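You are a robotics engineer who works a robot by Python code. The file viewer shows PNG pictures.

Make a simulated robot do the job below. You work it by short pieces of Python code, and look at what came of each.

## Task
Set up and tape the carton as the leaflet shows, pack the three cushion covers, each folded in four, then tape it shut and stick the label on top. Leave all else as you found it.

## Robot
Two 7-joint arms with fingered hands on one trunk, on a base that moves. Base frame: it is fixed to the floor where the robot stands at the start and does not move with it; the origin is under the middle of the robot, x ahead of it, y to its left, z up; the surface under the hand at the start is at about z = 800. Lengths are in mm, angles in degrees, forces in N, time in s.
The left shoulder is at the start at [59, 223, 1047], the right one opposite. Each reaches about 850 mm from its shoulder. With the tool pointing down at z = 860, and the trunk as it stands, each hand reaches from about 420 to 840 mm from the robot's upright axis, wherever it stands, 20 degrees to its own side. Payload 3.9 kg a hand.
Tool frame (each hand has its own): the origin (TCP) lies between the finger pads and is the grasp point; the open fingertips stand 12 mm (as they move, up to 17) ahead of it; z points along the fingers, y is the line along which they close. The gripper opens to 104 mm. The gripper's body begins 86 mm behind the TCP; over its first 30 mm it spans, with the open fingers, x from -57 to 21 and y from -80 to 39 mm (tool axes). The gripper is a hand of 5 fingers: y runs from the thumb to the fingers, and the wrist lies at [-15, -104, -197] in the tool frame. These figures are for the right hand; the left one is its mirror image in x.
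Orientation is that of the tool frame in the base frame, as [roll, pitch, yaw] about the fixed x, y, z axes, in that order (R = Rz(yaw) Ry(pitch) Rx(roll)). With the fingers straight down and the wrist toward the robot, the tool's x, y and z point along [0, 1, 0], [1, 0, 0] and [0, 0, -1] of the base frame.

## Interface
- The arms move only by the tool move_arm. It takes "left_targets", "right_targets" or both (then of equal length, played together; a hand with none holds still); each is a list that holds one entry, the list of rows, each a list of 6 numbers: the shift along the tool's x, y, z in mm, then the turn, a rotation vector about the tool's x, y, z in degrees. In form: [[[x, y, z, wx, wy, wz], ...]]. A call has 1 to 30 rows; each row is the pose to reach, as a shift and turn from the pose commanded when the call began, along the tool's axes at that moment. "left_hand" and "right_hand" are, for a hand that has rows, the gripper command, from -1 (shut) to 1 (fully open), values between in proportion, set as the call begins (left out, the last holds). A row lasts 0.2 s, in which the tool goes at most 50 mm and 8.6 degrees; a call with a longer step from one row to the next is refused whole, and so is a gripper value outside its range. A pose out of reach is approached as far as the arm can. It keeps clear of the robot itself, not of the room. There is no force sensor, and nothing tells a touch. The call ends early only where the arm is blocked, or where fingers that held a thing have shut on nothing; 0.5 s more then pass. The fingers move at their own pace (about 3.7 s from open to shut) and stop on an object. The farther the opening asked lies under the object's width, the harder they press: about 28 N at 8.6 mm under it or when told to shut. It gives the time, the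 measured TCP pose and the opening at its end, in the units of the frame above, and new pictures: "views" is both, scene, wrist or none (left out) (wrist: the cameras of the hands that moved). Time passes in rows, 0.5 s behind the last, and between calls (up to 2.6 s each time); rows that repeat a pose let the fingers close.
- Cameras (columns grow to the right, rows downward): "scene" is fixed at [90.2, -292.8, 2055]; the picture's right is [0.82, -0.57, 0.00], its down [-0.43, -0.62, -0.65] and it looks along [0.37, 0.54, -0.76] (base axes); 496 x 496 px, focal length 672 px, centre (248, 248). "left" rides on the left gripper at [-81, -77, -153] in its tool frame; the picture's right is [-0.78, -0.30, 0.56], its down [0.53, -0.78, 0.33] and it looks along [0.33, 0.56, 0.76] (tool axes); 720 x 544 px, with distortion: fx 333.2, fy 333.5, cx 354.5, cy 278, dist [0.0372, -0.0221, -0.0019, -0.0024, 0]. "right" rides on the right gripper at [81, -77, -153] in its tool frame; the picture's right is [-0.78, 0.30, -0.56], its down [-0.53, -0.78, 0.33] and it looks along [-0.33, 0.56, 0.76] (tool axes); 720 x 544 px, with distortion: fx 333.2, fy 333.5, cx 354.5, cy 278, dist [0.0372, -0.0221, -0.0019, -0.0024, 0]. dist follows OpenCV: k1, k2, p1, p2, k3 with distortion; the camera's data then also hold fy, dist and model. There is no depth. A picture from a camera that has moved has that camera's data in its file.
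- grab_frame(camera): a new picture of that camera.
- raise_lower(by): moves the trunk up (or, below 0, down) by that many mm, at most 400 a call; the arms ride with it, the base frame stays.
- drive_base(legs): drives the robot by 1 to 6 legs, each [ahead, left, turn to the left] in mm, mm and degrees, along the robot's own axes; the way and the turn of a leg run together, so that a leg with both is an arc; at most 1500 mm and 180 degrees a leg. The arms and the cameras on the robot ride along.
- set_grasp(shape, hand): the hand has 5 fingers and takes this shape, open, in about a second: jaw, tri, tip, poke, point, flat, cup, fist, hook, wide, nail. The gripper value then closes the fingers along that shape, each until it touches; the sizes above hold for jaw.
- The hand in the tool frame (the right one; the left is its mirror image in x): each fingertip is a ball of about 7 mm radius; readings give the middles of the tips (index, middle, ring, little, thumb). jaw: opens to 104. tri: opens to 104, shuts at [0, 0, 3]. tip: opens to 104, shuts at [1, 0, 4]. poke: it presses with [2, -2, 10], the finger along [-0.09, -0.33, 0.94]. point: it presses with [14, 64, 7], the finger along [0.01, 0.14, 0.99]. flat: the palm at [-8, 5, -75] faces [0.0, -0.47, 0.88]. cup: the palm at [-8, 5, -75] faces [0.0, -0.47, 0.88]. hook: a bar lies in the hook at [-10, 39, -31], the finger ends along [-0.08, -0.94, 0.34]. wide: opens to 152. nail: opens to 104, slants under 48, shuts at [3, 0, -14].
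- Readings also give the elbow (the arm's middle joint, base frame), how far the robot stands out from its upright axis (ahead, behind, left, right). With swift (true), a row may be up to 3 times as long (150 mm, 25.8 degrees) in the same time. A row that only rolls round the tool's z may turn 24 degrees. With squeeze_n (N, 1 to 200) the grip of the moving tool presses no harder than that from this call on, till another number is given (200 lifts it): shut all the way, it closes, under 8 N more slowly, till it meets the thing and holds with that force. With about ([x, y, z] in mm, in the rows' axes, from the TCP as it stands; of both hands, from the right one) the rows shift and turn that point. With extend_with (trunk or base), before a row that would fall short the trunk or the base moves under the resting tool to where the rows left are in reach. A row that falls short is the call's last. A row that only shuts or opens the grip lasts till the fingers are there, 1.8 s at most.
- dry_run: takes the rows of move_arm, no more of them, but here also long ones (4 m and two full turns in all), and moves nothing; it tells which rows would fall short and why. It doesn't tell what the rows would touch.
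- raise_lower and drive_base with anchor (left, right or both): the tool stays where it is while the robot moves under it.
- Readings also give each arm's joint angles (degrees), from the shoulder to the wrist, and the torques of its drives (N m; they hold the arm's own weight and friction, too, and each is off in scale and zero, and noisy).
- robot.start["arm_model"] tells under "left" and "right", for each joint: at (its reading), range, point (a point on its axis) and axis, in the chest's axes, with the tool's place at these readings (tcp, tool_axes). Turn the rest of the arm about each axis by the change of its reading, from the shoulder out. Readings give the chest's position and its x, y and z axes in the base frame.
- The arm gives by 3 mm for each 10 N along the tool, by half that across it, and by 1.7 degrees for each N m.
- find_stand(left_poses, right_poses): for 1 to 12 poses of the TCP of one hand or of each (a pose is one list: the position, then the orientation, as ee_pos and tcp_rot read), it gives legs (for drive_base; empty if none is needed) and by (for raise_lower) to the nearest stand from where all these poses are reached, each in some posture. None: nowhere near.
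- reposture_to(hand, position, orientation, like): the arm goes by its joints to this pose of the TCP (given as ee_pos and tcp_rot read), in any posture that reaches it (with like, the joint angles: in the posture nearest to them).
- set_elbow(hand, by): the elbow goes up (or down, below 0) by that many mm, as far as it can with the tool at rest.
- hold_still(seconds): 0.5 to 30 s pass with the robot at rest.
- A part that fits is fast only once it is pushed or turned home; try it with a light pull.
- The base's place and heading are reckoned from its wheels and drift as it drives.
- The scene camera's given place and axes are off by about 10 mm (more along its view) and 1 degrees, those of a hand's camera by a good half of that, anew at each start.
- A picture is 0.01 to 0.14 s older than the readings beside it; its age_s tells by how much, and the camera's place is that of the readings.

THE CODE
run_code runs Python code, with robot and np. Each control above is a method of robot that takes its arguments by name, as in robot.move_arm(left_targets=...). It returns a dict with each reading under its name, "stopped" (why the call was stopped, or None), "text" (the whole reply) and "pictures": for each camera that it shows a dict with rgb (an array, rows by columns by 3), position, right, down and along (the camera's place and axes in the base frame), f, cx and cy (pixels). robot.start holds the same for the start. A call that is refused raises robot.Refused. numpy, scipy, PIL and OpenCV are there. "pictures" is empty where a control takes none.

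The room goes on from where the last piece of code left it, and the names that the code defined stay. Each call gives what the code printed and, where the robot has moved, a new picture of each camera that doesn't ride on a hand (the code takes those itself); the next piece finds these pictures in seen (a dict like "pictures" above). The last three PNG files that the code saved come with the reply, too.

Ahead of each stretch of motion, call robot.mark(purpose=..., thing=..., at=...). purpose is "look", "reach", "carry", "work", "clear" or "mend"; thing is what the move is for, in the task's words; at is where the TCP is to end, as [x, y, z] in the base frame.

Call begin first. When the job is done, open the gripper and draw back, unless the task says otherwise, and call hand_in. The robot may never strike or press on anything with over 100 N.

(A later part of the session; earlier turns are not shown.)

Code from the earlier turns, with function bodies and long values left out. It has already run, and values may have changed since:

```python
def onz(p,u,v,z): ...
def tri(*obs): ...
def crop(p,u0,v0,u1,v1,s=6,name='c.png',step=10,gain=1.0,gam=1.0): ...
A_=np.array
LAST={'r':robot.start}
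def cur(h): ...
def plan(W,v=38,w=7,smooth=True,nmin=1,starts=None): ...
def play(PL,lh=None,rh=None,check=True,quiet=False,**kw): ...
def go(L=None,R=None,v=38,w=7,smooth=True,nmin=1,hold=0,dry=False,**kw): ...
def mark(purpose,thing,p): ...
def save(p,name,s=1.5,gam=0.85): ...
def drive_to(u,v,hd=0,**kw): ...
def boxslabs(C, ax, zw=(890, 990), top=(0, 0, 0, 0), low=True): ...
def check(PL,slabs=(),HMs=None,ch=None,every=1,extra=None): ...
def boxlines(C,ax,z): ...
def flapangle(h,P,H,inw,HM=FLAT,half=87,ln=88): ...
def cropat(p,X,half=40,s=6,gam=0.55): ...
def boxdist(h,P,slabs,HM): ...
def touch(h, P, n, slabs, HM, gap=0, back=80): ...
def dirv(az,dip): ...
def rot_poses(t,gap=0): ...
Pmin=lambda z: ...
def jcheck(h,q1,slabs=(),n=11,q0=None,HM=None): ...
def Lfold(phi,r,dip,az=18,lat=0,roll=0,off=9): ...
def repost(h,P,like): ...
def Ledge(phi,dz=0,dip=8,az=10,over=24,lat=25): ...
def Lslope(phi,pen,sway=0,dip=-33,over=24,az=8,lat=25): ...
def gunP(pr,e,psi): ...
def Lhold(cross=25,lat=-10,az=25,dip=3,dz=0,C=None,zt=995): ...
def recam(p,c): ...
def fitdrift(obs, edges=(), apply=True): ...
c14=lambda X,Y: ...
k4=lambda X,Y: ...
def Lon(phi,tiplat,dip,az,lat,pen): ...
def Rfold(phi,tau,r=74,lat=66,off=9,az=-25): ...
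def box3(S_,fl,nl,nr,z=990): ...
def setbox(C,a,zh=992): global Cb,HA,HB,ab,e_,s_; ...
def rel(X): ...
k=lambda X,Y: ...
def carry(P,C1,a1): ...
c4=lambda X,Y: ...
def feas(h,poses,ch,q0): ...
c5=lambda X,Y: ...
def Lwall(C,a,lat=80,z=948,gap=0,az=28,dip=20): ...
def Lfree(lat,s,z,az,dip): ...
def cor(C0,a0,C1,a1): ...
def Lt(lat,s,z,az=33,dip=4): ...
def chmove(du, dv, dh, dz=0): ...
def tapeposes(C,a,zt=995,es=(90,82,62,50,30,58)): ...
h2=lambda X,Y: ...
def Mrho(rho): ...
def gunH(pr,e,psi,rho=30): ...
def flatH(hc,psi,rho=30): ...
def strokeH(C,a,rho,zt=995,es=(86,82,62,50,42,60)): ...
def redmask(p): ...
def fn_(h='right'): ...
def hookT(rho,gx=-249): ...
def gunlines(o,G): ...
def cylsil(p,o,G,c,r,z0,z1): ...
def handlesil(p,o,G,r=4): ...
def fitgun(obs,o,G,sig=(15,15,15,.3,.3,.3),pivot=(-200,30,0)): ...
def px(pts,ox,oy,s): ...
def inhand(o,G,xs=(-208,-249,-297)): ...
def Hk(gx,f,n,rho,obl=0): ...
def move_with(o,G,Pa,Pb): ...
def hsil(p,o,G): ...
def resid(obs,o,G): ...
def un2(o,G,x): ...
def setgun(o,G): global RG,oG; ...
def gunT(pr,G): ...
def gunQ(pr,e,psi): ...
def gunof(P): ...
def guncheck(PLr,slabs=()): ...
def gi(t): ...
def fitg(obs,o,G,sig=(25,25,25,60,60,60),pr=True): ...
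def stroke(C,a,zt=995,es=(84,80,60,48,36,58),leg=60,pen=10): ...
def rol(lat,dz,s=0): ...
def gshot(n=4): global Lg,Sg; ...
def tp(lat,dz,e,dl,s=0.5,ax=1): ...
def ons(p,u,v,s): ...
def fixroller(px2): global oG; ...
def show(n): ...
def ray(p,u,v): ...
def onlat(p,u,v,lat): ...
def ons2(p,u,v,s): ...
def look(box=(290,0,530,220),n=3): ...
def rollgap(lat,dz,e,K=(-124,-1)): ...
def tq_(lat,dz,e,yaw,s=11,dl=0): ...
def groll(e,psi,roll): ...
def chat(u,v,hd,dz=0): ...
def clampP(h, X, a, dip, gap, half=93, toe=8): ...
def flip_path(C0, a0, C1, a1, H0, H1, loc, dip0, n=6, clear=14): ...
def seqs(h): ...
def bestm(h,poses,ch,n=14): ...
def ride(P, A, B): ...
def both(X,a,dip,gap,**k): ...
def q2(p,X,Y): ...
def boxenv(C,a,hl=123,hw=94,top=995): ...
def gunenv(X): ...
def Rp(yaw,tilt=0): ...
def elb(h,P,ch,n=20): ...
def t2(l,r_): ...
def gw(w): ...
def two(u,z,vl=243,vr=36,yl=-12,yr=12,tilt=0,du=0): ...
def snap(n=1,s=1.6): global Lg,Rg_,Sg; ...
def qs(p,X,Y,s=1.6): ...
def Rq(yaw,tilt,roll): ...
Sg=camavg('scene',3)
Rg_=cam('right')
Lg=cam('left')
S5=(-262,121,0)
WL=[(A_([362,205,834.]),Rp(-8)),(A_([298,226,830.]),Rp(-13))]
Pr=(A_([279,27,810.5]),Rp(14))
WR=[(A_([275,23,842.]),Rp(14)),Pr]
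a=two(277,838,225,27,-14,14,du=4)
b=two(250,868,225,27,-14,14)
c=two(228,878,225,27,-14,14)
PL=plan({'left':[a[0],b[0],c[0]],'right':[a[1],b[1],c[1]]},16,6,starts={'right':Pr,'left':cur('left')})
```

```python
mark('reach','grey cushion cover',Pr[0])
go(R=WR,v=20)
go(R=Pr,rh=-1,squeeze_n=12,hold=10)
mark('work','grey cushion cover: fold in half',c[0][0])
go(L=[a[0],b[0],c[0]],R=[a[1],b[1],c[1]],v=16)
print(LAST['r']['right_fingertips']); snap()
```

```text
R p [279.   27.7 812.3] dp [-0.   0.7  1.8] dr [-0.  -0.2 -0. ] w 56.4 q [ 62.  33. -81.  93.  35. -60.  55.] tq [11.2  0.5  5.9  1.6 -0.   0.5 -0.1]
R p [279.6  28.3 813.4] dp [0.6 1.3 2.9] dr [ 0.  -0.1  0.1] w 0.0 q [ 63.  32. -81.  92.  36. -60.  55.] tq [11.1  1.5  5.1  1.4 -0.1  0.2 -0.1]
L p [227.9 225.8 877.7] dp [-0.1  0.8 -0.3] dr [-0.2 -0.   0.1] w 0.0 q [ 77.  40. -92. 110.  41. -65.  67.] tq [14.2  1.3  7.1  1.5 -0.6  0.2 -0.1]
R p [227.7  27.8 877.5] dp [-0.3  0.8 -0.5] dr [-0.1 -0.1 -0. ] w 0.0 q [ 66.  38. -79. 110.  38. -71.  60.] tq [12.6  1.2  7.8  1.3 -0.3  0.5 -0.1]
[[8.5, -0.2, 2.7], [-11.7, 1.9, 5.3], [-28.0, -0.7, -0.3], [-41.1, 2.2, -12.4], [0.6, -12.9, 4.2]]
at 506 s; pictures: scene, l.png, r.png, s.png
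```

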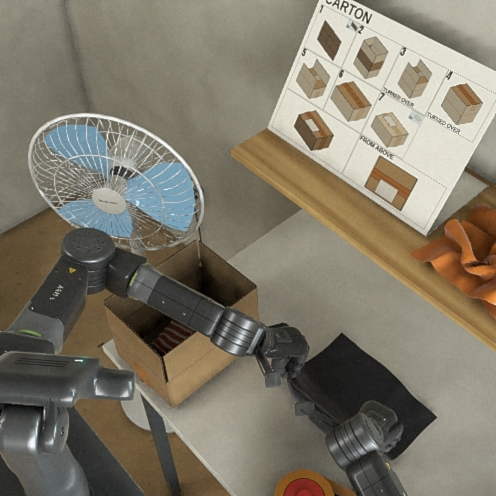

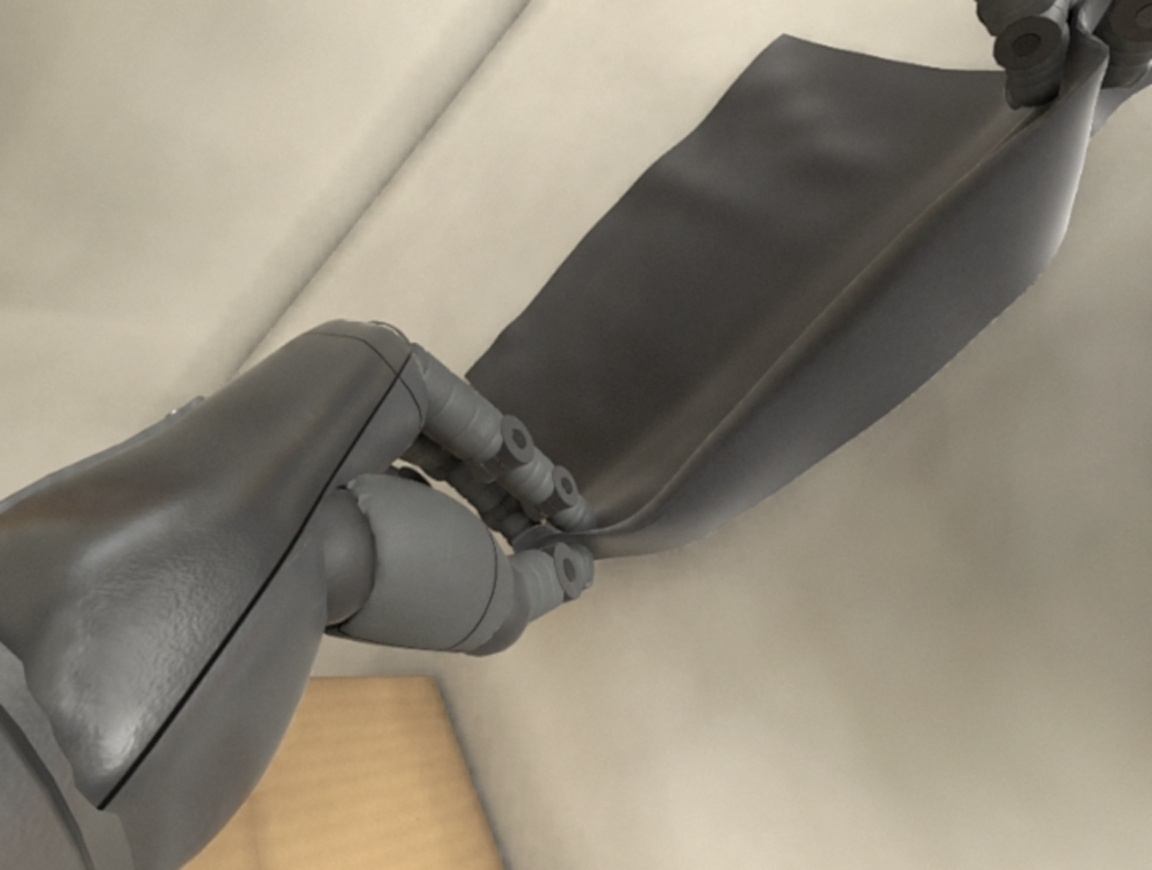

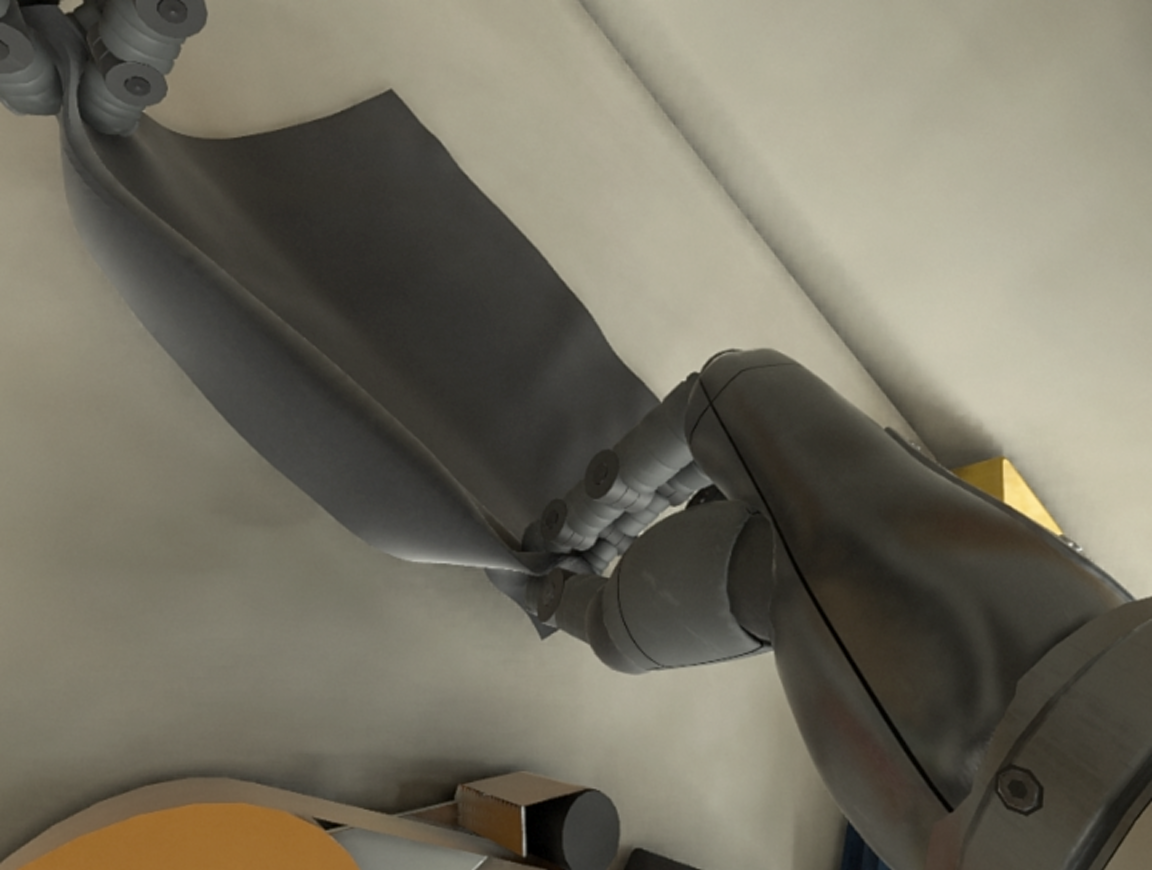

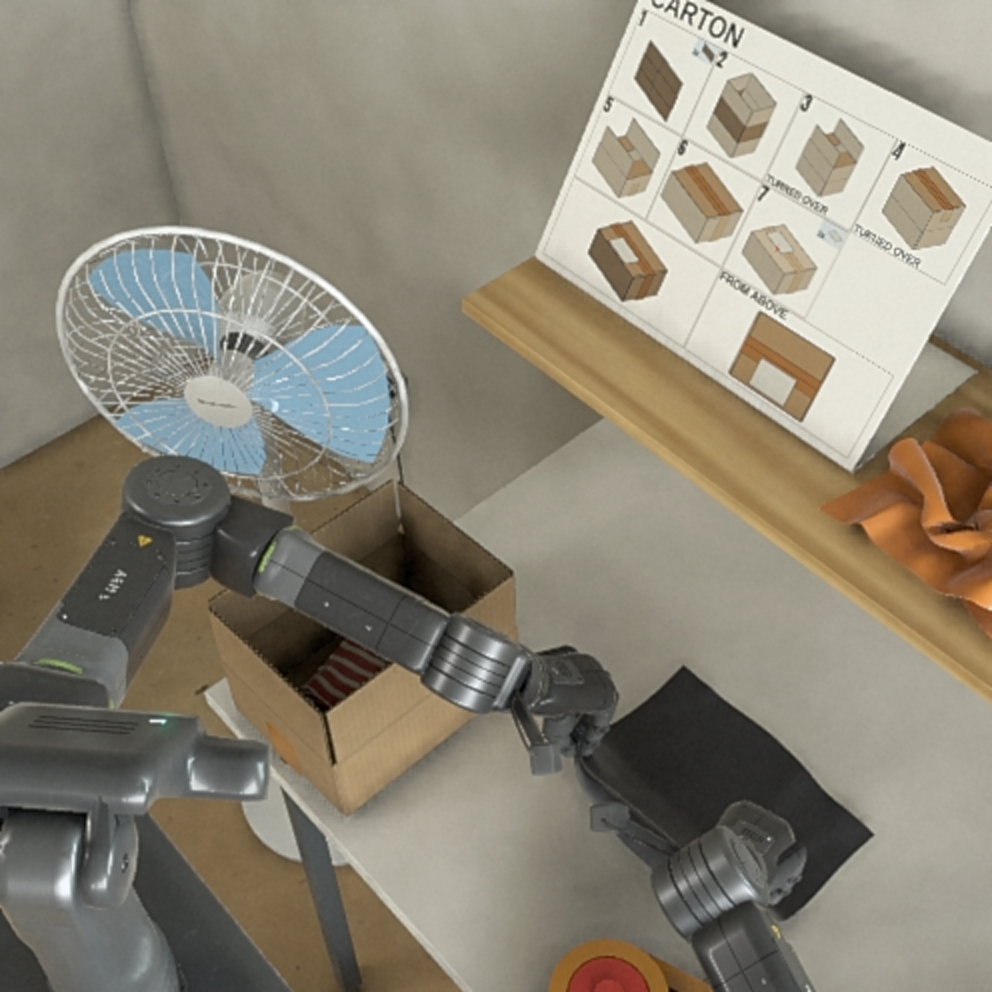

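```python
fl=tri(qs(Rg_,392,89),q2(Sg,684,666)); fr=tri(qs(Lg,785,34),q2(Sg,874,833)); print(fl,fr)
print(onz(*qs(Rg_,392,89),803),onz(*qs(Lg,785,34),803), onz(*qs(Rg_,530,240),803))
crop(Rg_,0,0,130,130,7,'c.png',gam=0.6);
```

```text
(array([408.3, 245.4, 810. ]), [0.8, 0.8]) (array([401.4, -18.3, 805.6]), [1.3, 1.3])
[417.11 249.56 803.  ] [402.79 -20.51 803.  ] [419.53 134.93 803.  ]
at 506 s; pictures: c.png
```

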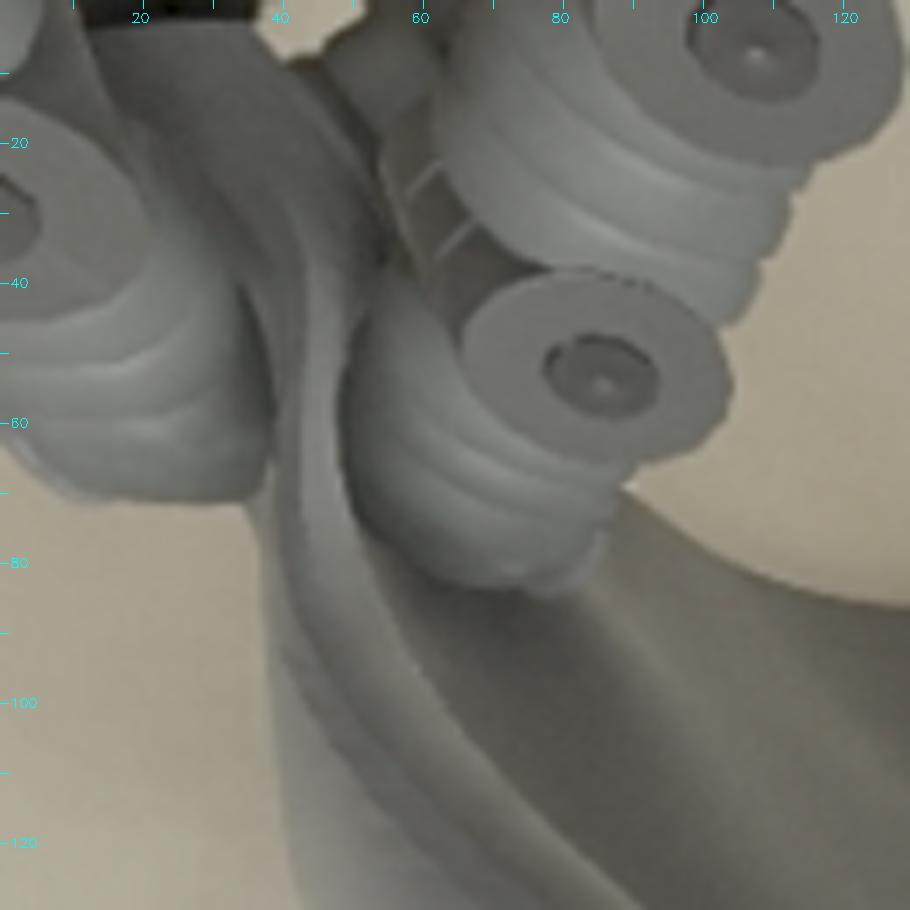

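```python
Wp=[two(242,887,223,25,-14,14,du=2),two(277,882,219,21,-14,14,tilt=-4,du=5),two(312,862,215,17,-15,15,tilt=-8,du=7),two(341,830,213,15,-15,15,tilt=-11,du=8)]
PL=plan({'left':[w[0] for w in Wp],'right':[w[1] for w in Wp]},18,5); check(PL)
mark('work','grey cushion cover: fold in half',Wp[-1][0][0])
play(PL); snap()
save(Lg,'l.png',1.6,0.65); save(Rg_,'r.png',1.6,0.65); save(Sg,'s.png',2,0.7)
```

```text
left n 10 ikerr 0 marg 35 q [ 76.  20. -89.  63.  64. -57.  35.] {'table': (17, 'fing', 9), 'shelf': (76, 'wrist', 9), 'carton': (30, 'fore', 9)}
right n 10 ikerr 0 marg 35 q [ 70.  22. -79.  67.  57. -62.  32.] {'table': (16, 'fing', 9), 'shelf': (83, 'wrist', 9), 'disp': (78, 'fing', 0), 'gun': (56, 'thumb', 0)}
hands 21 9
L p [348.9 213.3 829.6] dp [-0.1  0.3 -0.4] dr [ 0.1  0.1 -0. ] w 0.0 q [ 77.  20. -91.  64.  65. -57.  36.] tq [18.   0.8  6.2  1.1 -0.4  0.5 -0. ]
R p [341.   15.7 830.1] dp [0.  0.7 0.1] dr [ 0.1 -0.1  0.3] w 0.0 q [ 70.  23. -78.  68.  57. -62.  32.] tq [15.8  0.5  6.4  2.6 -0.1  0.6 -0. ]
at 509 s; pictures: scene, l.png, r.png, s.png
```

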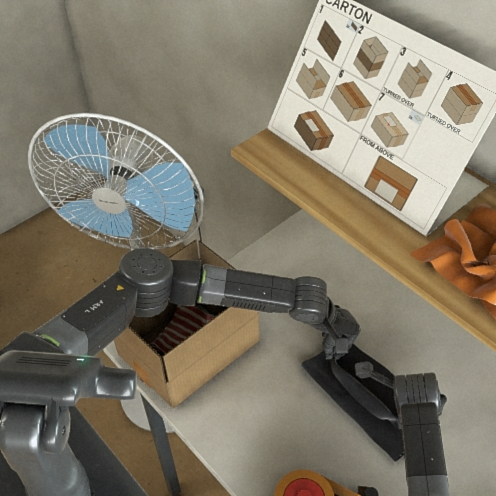

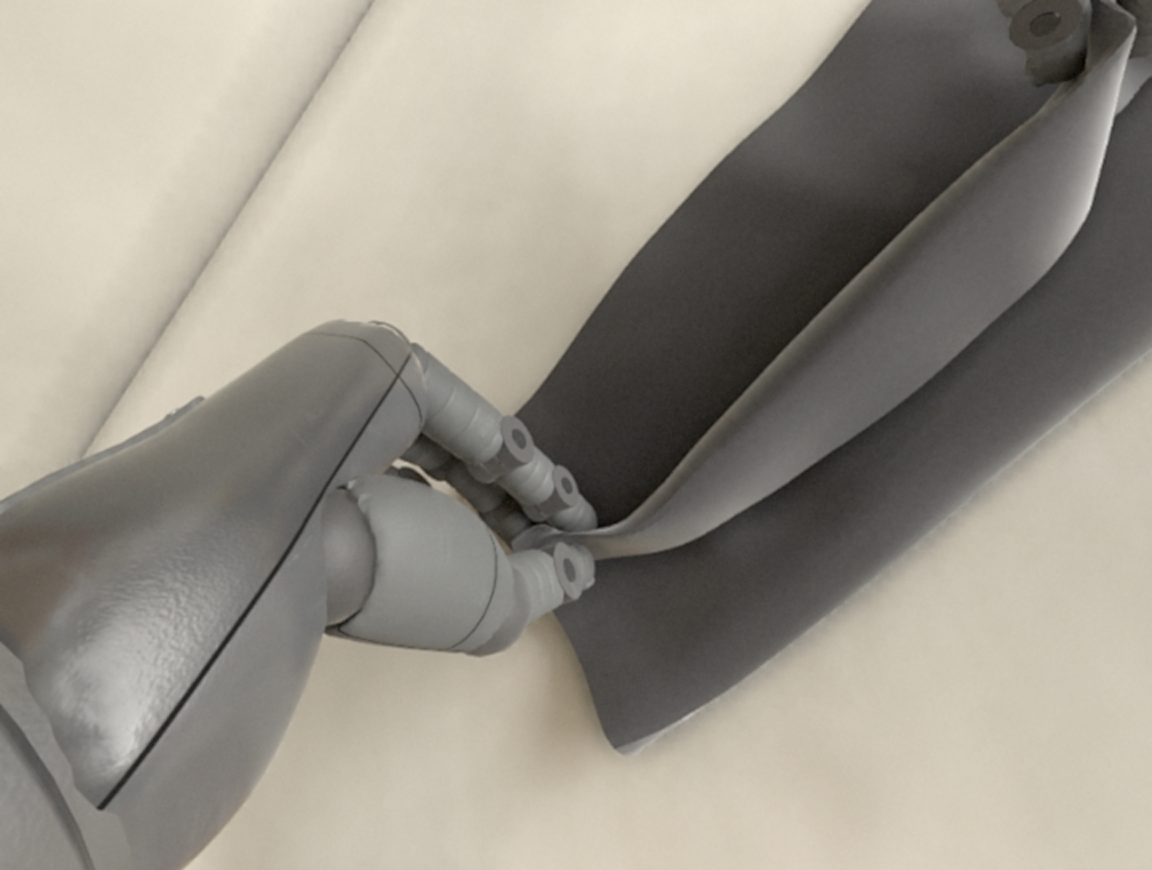

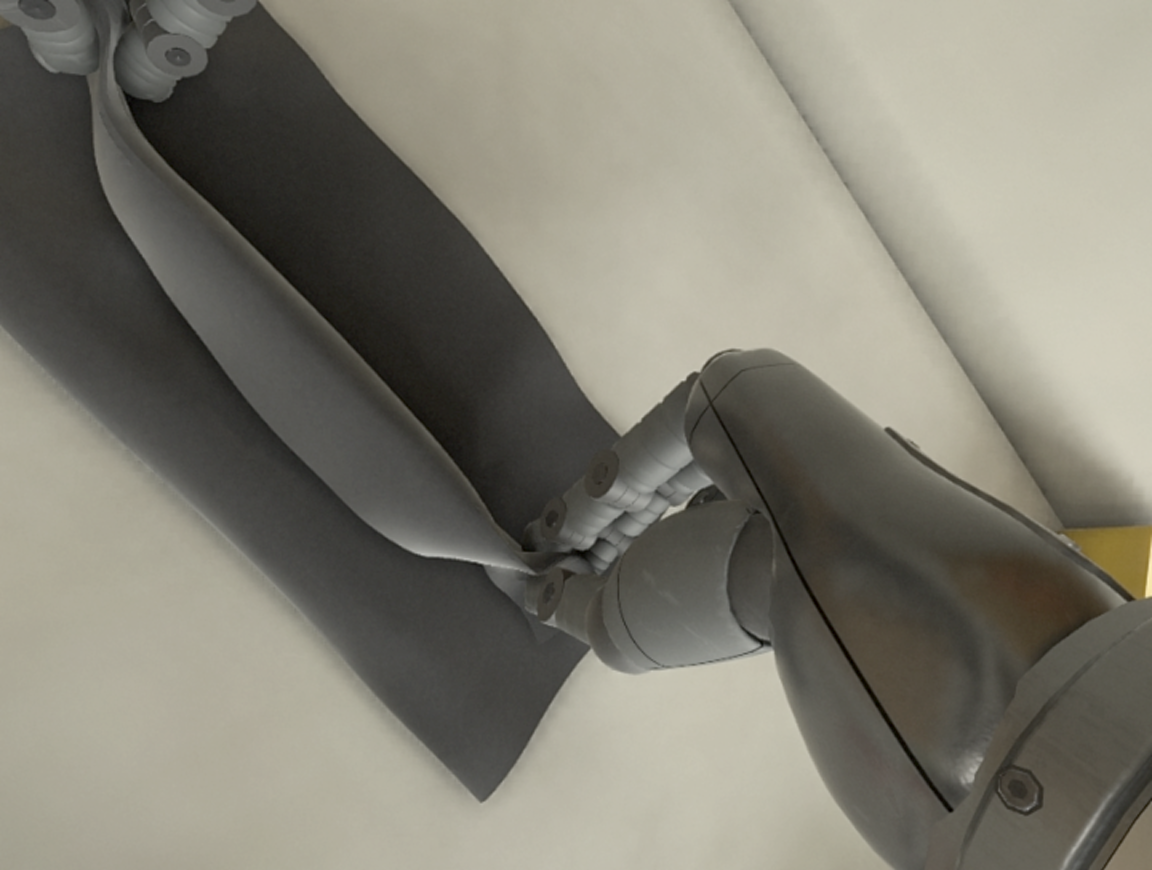

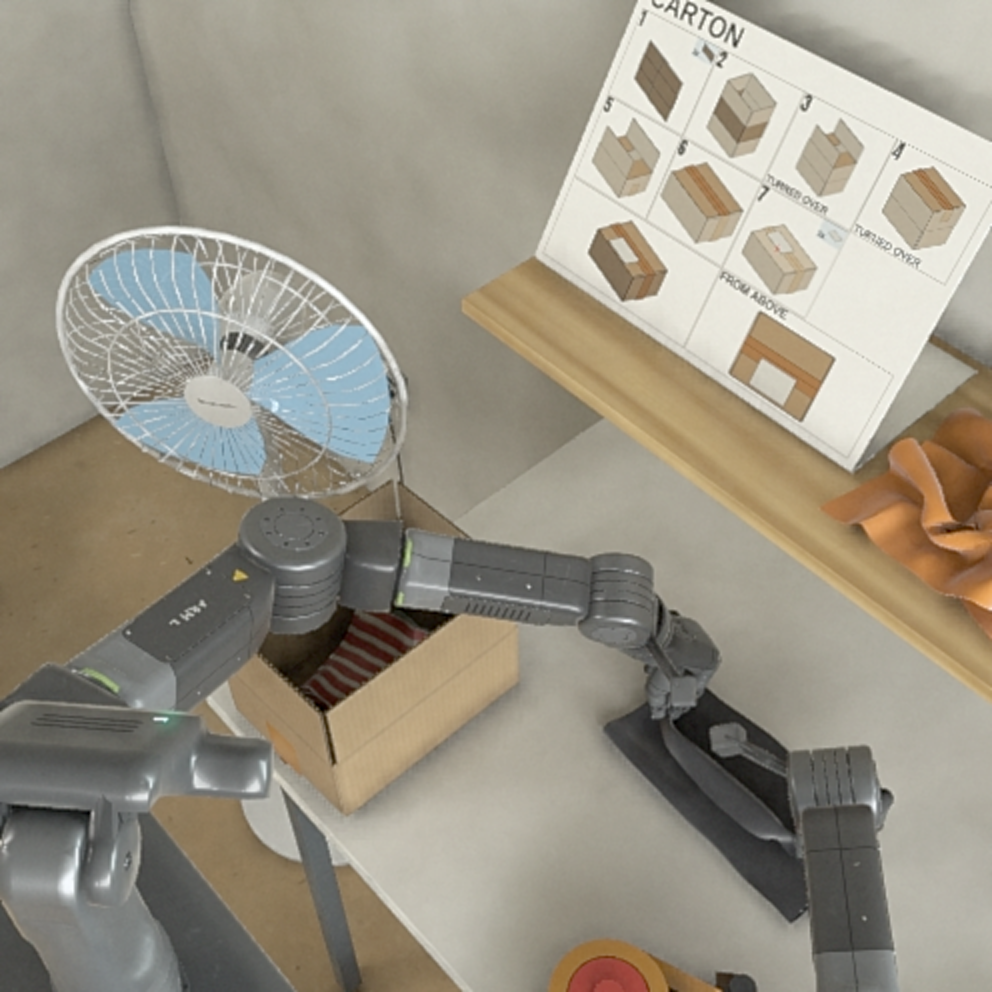

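```python
print('fold',onz(*qs(Lg,622,752),806).round(),onz(*qs(Rg_,481,801),806).round(),onz(*qs(Lg,950,520),808).round(),'far',onz(*qs(Rg_,260,2),806).round(),onz(*qs(Rg_,470,235),805).round(),onz(*qs(Rg_,618,434),805).round())
```

```text
fold [289. 251. 806.] [269. -24. 806.] [277. 127. 808.] far [410. 229. 806.] [416. 125. 805.] [408.  21. 805.]
at 509 s; pictures: none, as the robot has not moved
```

```python
a=two(346,829,213,15,-15,15,tilt=-11,du=-2)
go(L=a[0],R=a[1],v=8)
mark('clear','grey cushion cover',[405,210,850])
go(L=a[0],R=a[1],lh=gw(44),rh=gw(44),hold=5)
snap(); save(Lg,'l.png',1.6,0.65); save(Rg_,'r.png',1.6,0.65)
```

```text
L p [343.9 213.6 829.4] dp [-0.1  0.6  0.4] dr [ 0.2 -0.1  0.1] w 0.0 q [ 77.  21. -91.  66.  64. -57.  37.] tq [17.8  0.6  6.3  0.9 -0.3  0.4 -0.1]
R p [345.8  15.6 829.1] dp [-0.2  0.6  0.1] dr [ 0.  -0.1  0.2] w 0.0 q [ 70.  22. -78.  66.  57. -62.  31.] tq [16.   0.1  6.   1.3 -0.1  0.8 -0. ]
L p [343.9 213.7 829.4] dp [-0.1  0.7  0.4] dr [ 0.1 -0.   0.1] w 42.2 q [ 77.  21. -91.  66.  64. -57.  37.] tq [18.1  0.2  6.5  1.  -0.3  0.5 -0. ]
R p [345.8  15.4 829. ] dp [-0.2  0.4  0. ] dr [ 0.1 -0.2  0.2] w 42.8 q [ 70.  22. -78.  66.  57. -62.  31.] tq [15.2  0.5  6.7  2.  -0.2  0.7 -0.1]
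at 511 s; pictures: scene, s.png, l.png, r.png
```

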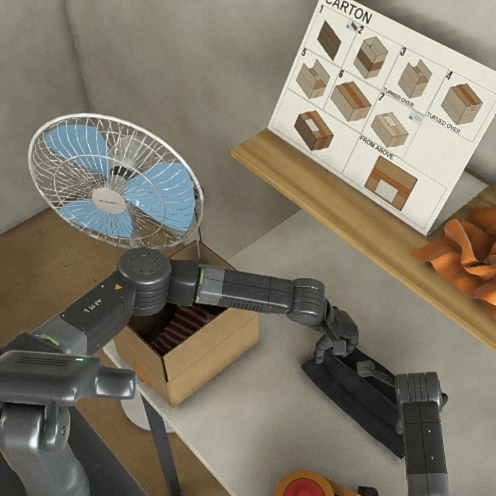

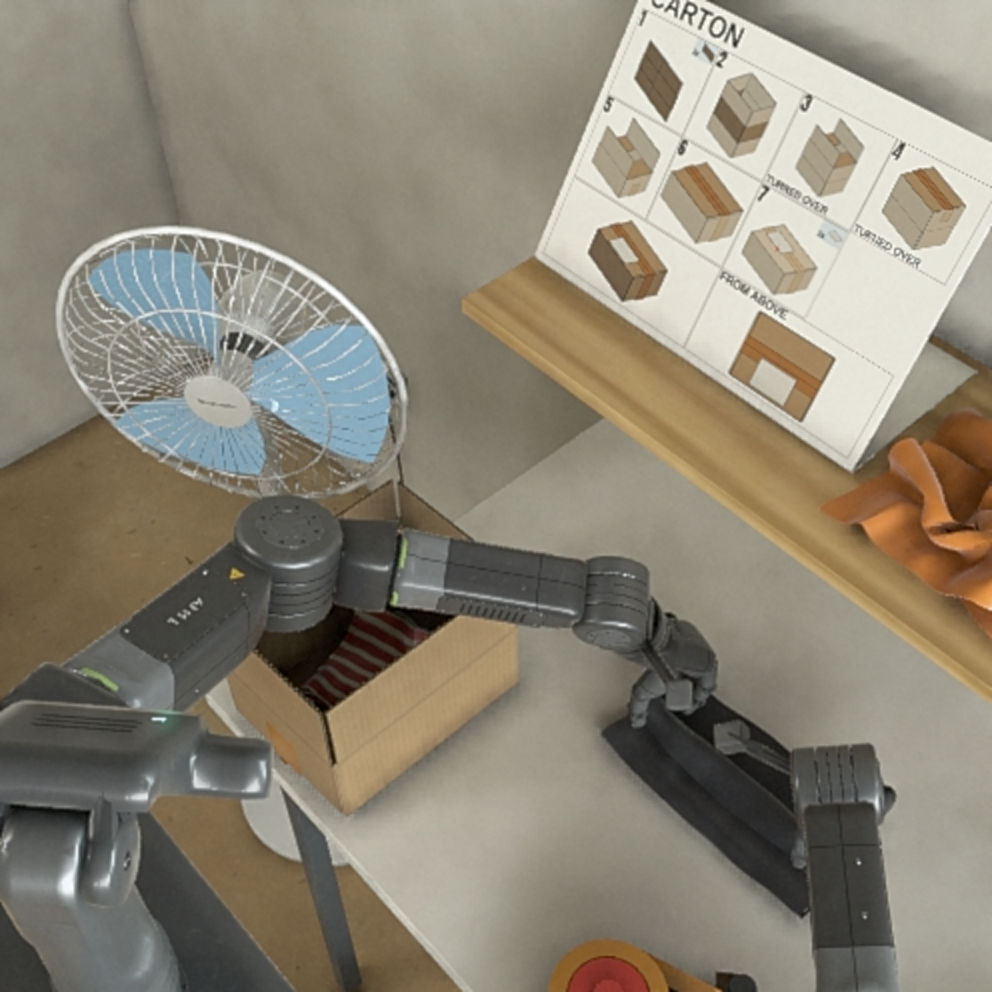

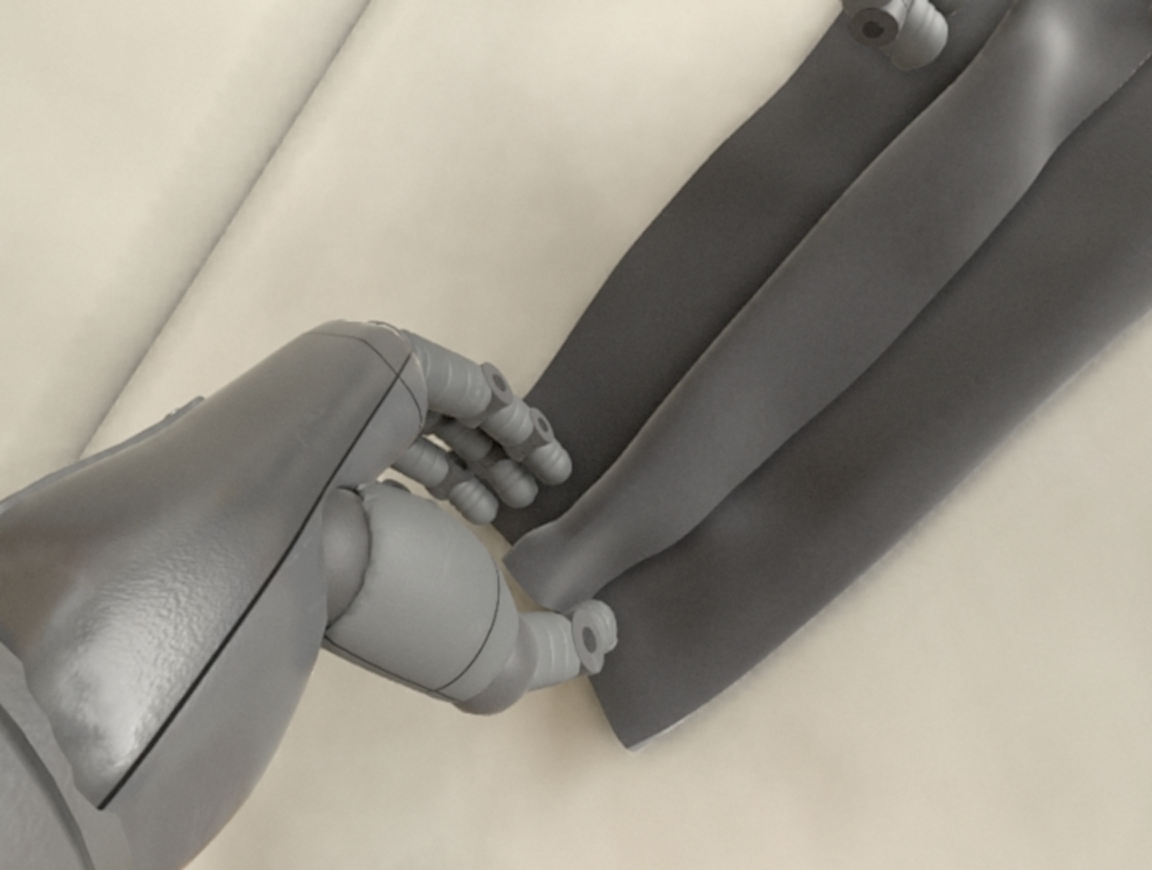

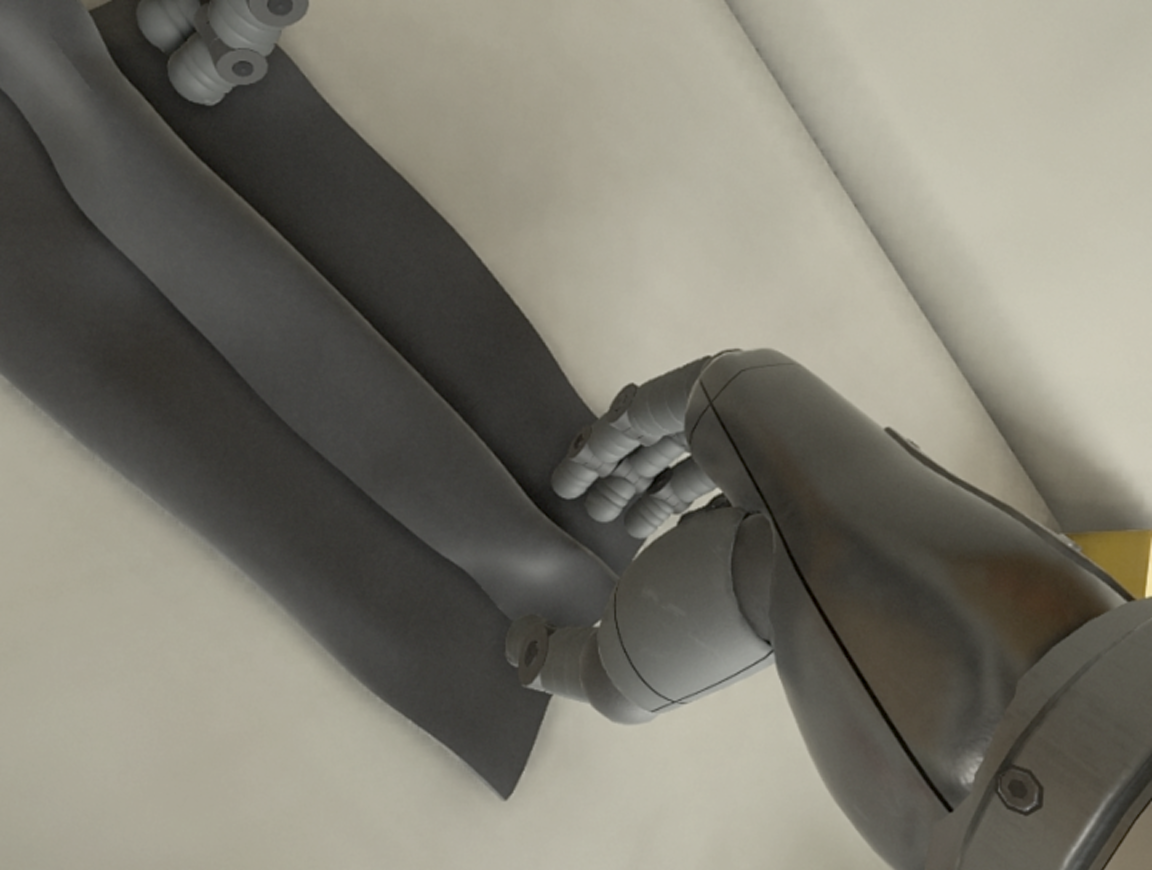

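```python
Wb=[two(347,819,210,17,-15,15,tilt=-4,du=-1),two(369,819,209,17,-15,15,tilt=-1,du=-1),two(395,828,209,17,-15,15,tilt=0),two(412,852,209,17,-15,15,tilt=-1)]
PL=plan({'left':[w[0] for w in Wb],'right':[w[1] for w in Wb]},12,4); check(PL)
```

```text
left n 9 ikerr 0 marg 39 q [ 76.  16. -87.  54.  61. -48.  31.] {'table': (5, 'fing', 1), 'shelf': (49, 'wrist', 8), 'carton': (9, 'fore', 3)}
right n 9 ikerr 0 marg 40 q [ 72.  17. -76.  54.  55. -52.  26.] {'table': (5, 'fing', 1), 'shelf': (49, 'wrist', 8), 'disp': (104, 'fore', 3), 'gun': (105, 'thumb', 1)}
hands 23 0
at 511 s; pictures: none, as the robot has not moved
```

```python
Wb=[two(347,818.5,209,15,-15,15,tilt=-5,du=-1),two(369,818,208,15,-15,15,tilt=-3,du=-1),two(395,827,208,15,-15,15,tilt=-2),two(412,852,208,15,-15,15,tilt=-2)]
mark('work','grey cushion cover: smooth the edge',Wb[-1][0][0])
go(L=[w[0] for w in Wb],R=[w[1] for w in Wb],v=12,w=4,lh=gw(56),rh=gw(56)); snap(); save(Lg,'l.png',1.6,0.65); save(Rg_,'r.png',1.6,0.65)
```

```text
L p [411.9 208.8 852.1] dp [-0.1  0.8  0.1] dr [0.1 0.2 0.1] w 55.5 q [ 78.  16. -89.  53.  64. -48.  31.] tq [19.2 -0.4  5.5  1.  -0.4  0.7  0. ]
R p [412.2  15.3 851.5] dp [ 0.2  0.3 -0.5] dr [-0.2  0.1  0.3] w 54.9 q [ 73.  17. -77.  54.  57. -52.  25.] tq [16.6 -0.1  6.4  1.7  0.1  1.1 -0.1]
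at 514 s; pictures: scene, s.png, l.png, r.png
```

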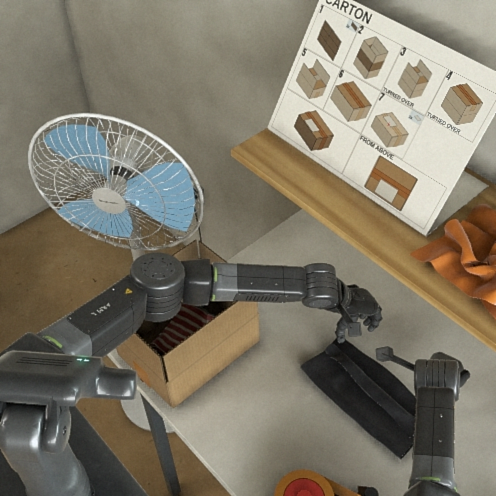

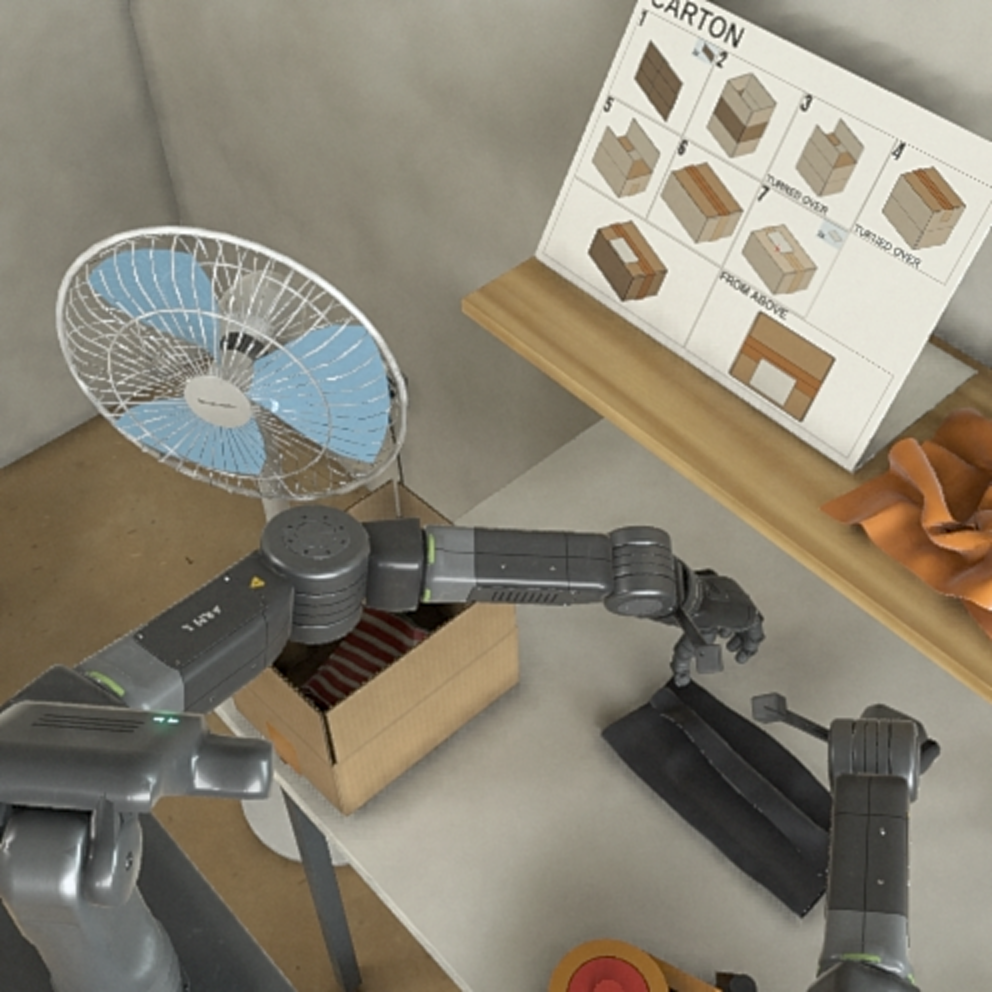

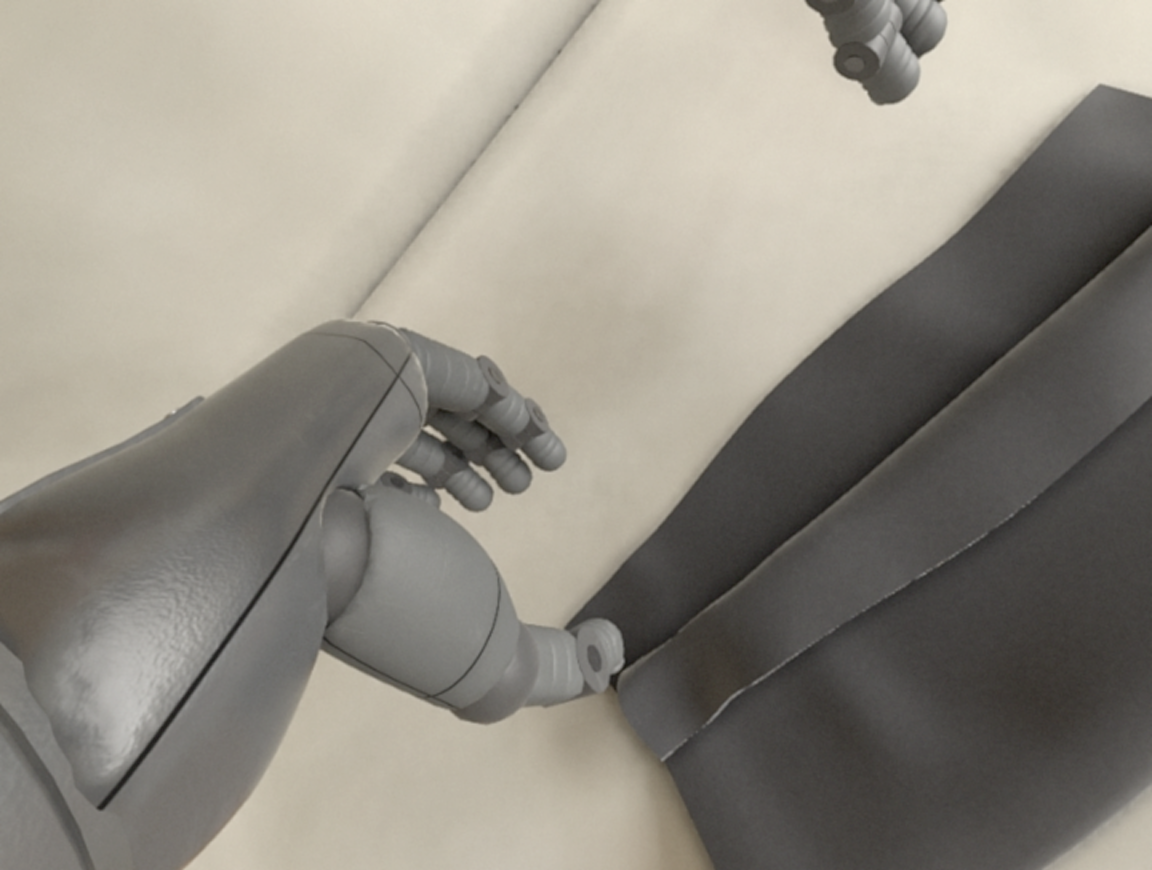

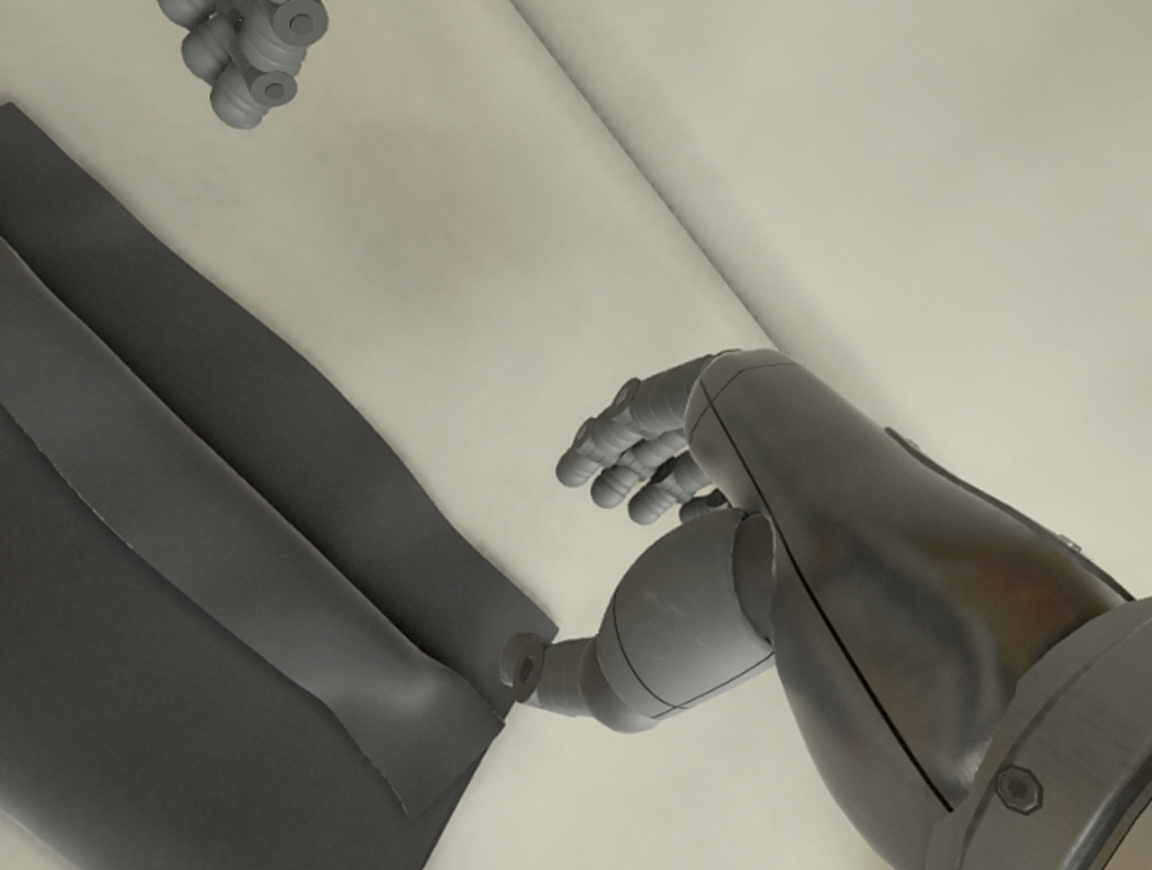

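```python
print('edge L',[onz(*qs(Lg,x,y),807).round()[:2] for x,y in [(664,762),(705,725),(745,690),(830,633),(920,577),(1030,503)]])
print('roll L',[onz(*qs(Lg,x,y),813).round()[:2] for x,y in [(617,683),(680,632),(760,565),(850,487),(1000,358)]])
print('edge R',[onz(*qs(Rg_,x,y),807).round()[:2] for x,y in [(409,816),(380,772),(340,718),(310,692),(250,645),(130,548)]])
print('roll R',[onz(*qs(Rg_,x,y),813).round()[:2] for x,y in [(505,724),(465,680),(415,648),(350,580),(200,440)]])
print('far',onz(*qs(Rg_,558,630),804).round(),onz(*qs(Rg_,12,102),806).round())
for tl,rl in ((2,0),(2,5),(2,-5),(0,0)):
    Pl=(A_([338,200,812.5]),Rq(-15,tl,rl)); Pr=(A_([325,3,812.5]),Rq(15,tl,rl))
    print(tl,rl,(Pl[0]+Pl[1]@[15,-104,-197]).round()); check({'left':[Pl],'right':[Pr]})
```

```text
edge L [array([347., 240.]), array([347., 220.]), array([347., 201.]), array([343., 168.]), array([339., 137.]), array([336., 101.])]
roll L [array([375., 236.]), array([373., 205.]), array([371., 168.]), array([370., 130.]), array([368.,  73.])]
edge R [array([329.,  -9.]), array([333.,   8.]), array([337.,  30.]), array([337.,  43.]), array([336.,  66.]), array([336., 110.])]
roll R [array([368., -17.]), array([369.,   5.]), array([366.,  27.]), array([368.,  59.]), array([369., 124.])]
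far [411. -19. 804.] [407. 247. 806.]
2 0 [ 235.  243. 1006.]
left n 1 ikerr 0 marg 49 q [ 74.  26. -95.  78.  43. -47.  56.] {'table': (0, 'thumb', 0), 'carton': (2, 'fore', 0)}
right n 1 ikerr 0 marg 55 q [ 64.  32. -81.  83.  40. -52.  47.] {'table': (1, 'thumb', 0), 'disp': (77, 'neck', 0), 'gun': (71, 'thumb', 0)}
hands 40 0
2 5 [ 230.  227. 1006.]
left n 1 ikerr 0 marg 47 q [ 75.  24. -97.  78.  40. -51.  58.] {'table': (0, 'thumb', 0), 'carton': (8, 'fore', 0)}
right n 1 ikerr 0 marg 56 q [ 63.  33. -78.  82.  44. -48.  45.] {'table': (1, 'fing', 0), 'disp': (70, 'neck', 0), 'gun': (71, 'thumb', 0)}
hands 41 0
2 -5 [ 239.  260. 1004.]
left n 1 ikerr 0 marg 51 q [ 72.  28. -92.  77.  47. -44.  54.] {'table': (0, 'thumb', 0), 'carton': (-1, 'fore', 0)}
right n 1 ikerr 0 marg 54 q [ 66.  31. -83.  84.  35. -56.  50.] {'table': (1, 'fing', 0), 'disp': (84, 'neck', 0), 'gun': (71, 'thumb', 0)}
hands 43 0
0 0 [ 241.  241. 1010.]
left n 1 ikerr 0 marg 48 q [ 74.  25. -95.  76.  47. -48.  54.] {'table': (0, 'fing', 0), 'carton': (5, 'fore', 0)}
right n 1 ikerr 0 marg 54 q [ 65.  31. -81.  82.  42. -53.  45.] {'table': (1, 'fing', 0), 'disp': (82, 'neck', 0), 'gun': (73, 'thumb', 0)}
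hands 37 0
at 514 s; pictures: none, as the robot has not moved
```

```python
def sp(du,z,tl): return (A_([340+du,199,z]),Rq(-15,tl,4)),(A_([327+du,5,z]),Rq(15,tl,4))
mark('mend','grey cushion cover: stroke the turned-back edge flat',sp(30,815,1)[0][0])
a=sp(25,846,1); b=sp(0,830,3); c=sp(0,811.5,3)
go(L=[a[0],b[0]],R=[a[1],b[1]],v=10,lh=gw(14),rh=gw(14))
print(LAST['r']['left_fingertips'],LAST['r']['right_fingertips'])
go(L=c[0],R=c[1],v=9)
snap(); save(Lg,'l.png',1.6,0.65); save(Rg_,'r.png',1.6,0.65)
```

```text
L p [339.7 199.2 830.1] dp [-0.3  0.2  0.1] dr [-0.2  0.1  0.2] w 13.8 q [ 75.  25. -94.  80.  40. -52.  58.] tq [16.9 -0.4  6.8  0.8 -0.5  0.5 -0.1]
R p [327.    5.2 830.2] dp [-0.   0.2  0.2] dr [-0.1  0.1 -0.2] w 13.4 q [ 64.  34. -77.  84.  43. -51.  45.] tq [13.9  1.3  7.7  1.9 -0.1  1.  -0.1]
[[-5.3, 14.2, 3.5], [11.2, 13.8, 4.6], [26.5, 14.6, 0.5], [42.8, 17.1, -12.4], [-0.4, -14.9, 4.2]] [[7.0, 14.0, 3.5], [-10.5, 13.4, 4.8], [-28.3, 15.0, 0.4], [-42.8, 15.8, -12.9], [-0.4, -15.3, 3.1]]
L p [339.7 198.8 814.9] dp [-0.3 -0.2  3.4] dr [-0.2 -0.   0.1] w 13.8 q [ 74.  24. -96.  78.  39. -50.  59.] tq [14.6 -0.   5.2  0.4 -0.3  0.3 -0.1]
R p [327.6   5.1 814.7] dp [0.6 0.1 3.2] dr [-0.2 -0.1 -0.1] w 13.6 q [ 62.  33. -77.  82.  42. -49.  45.] tq [11.2  1.2  5.3  2.1  0.1  0.4 -0.1]
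at 517 s; pictures: scene, s.png, l.png, r.png
```

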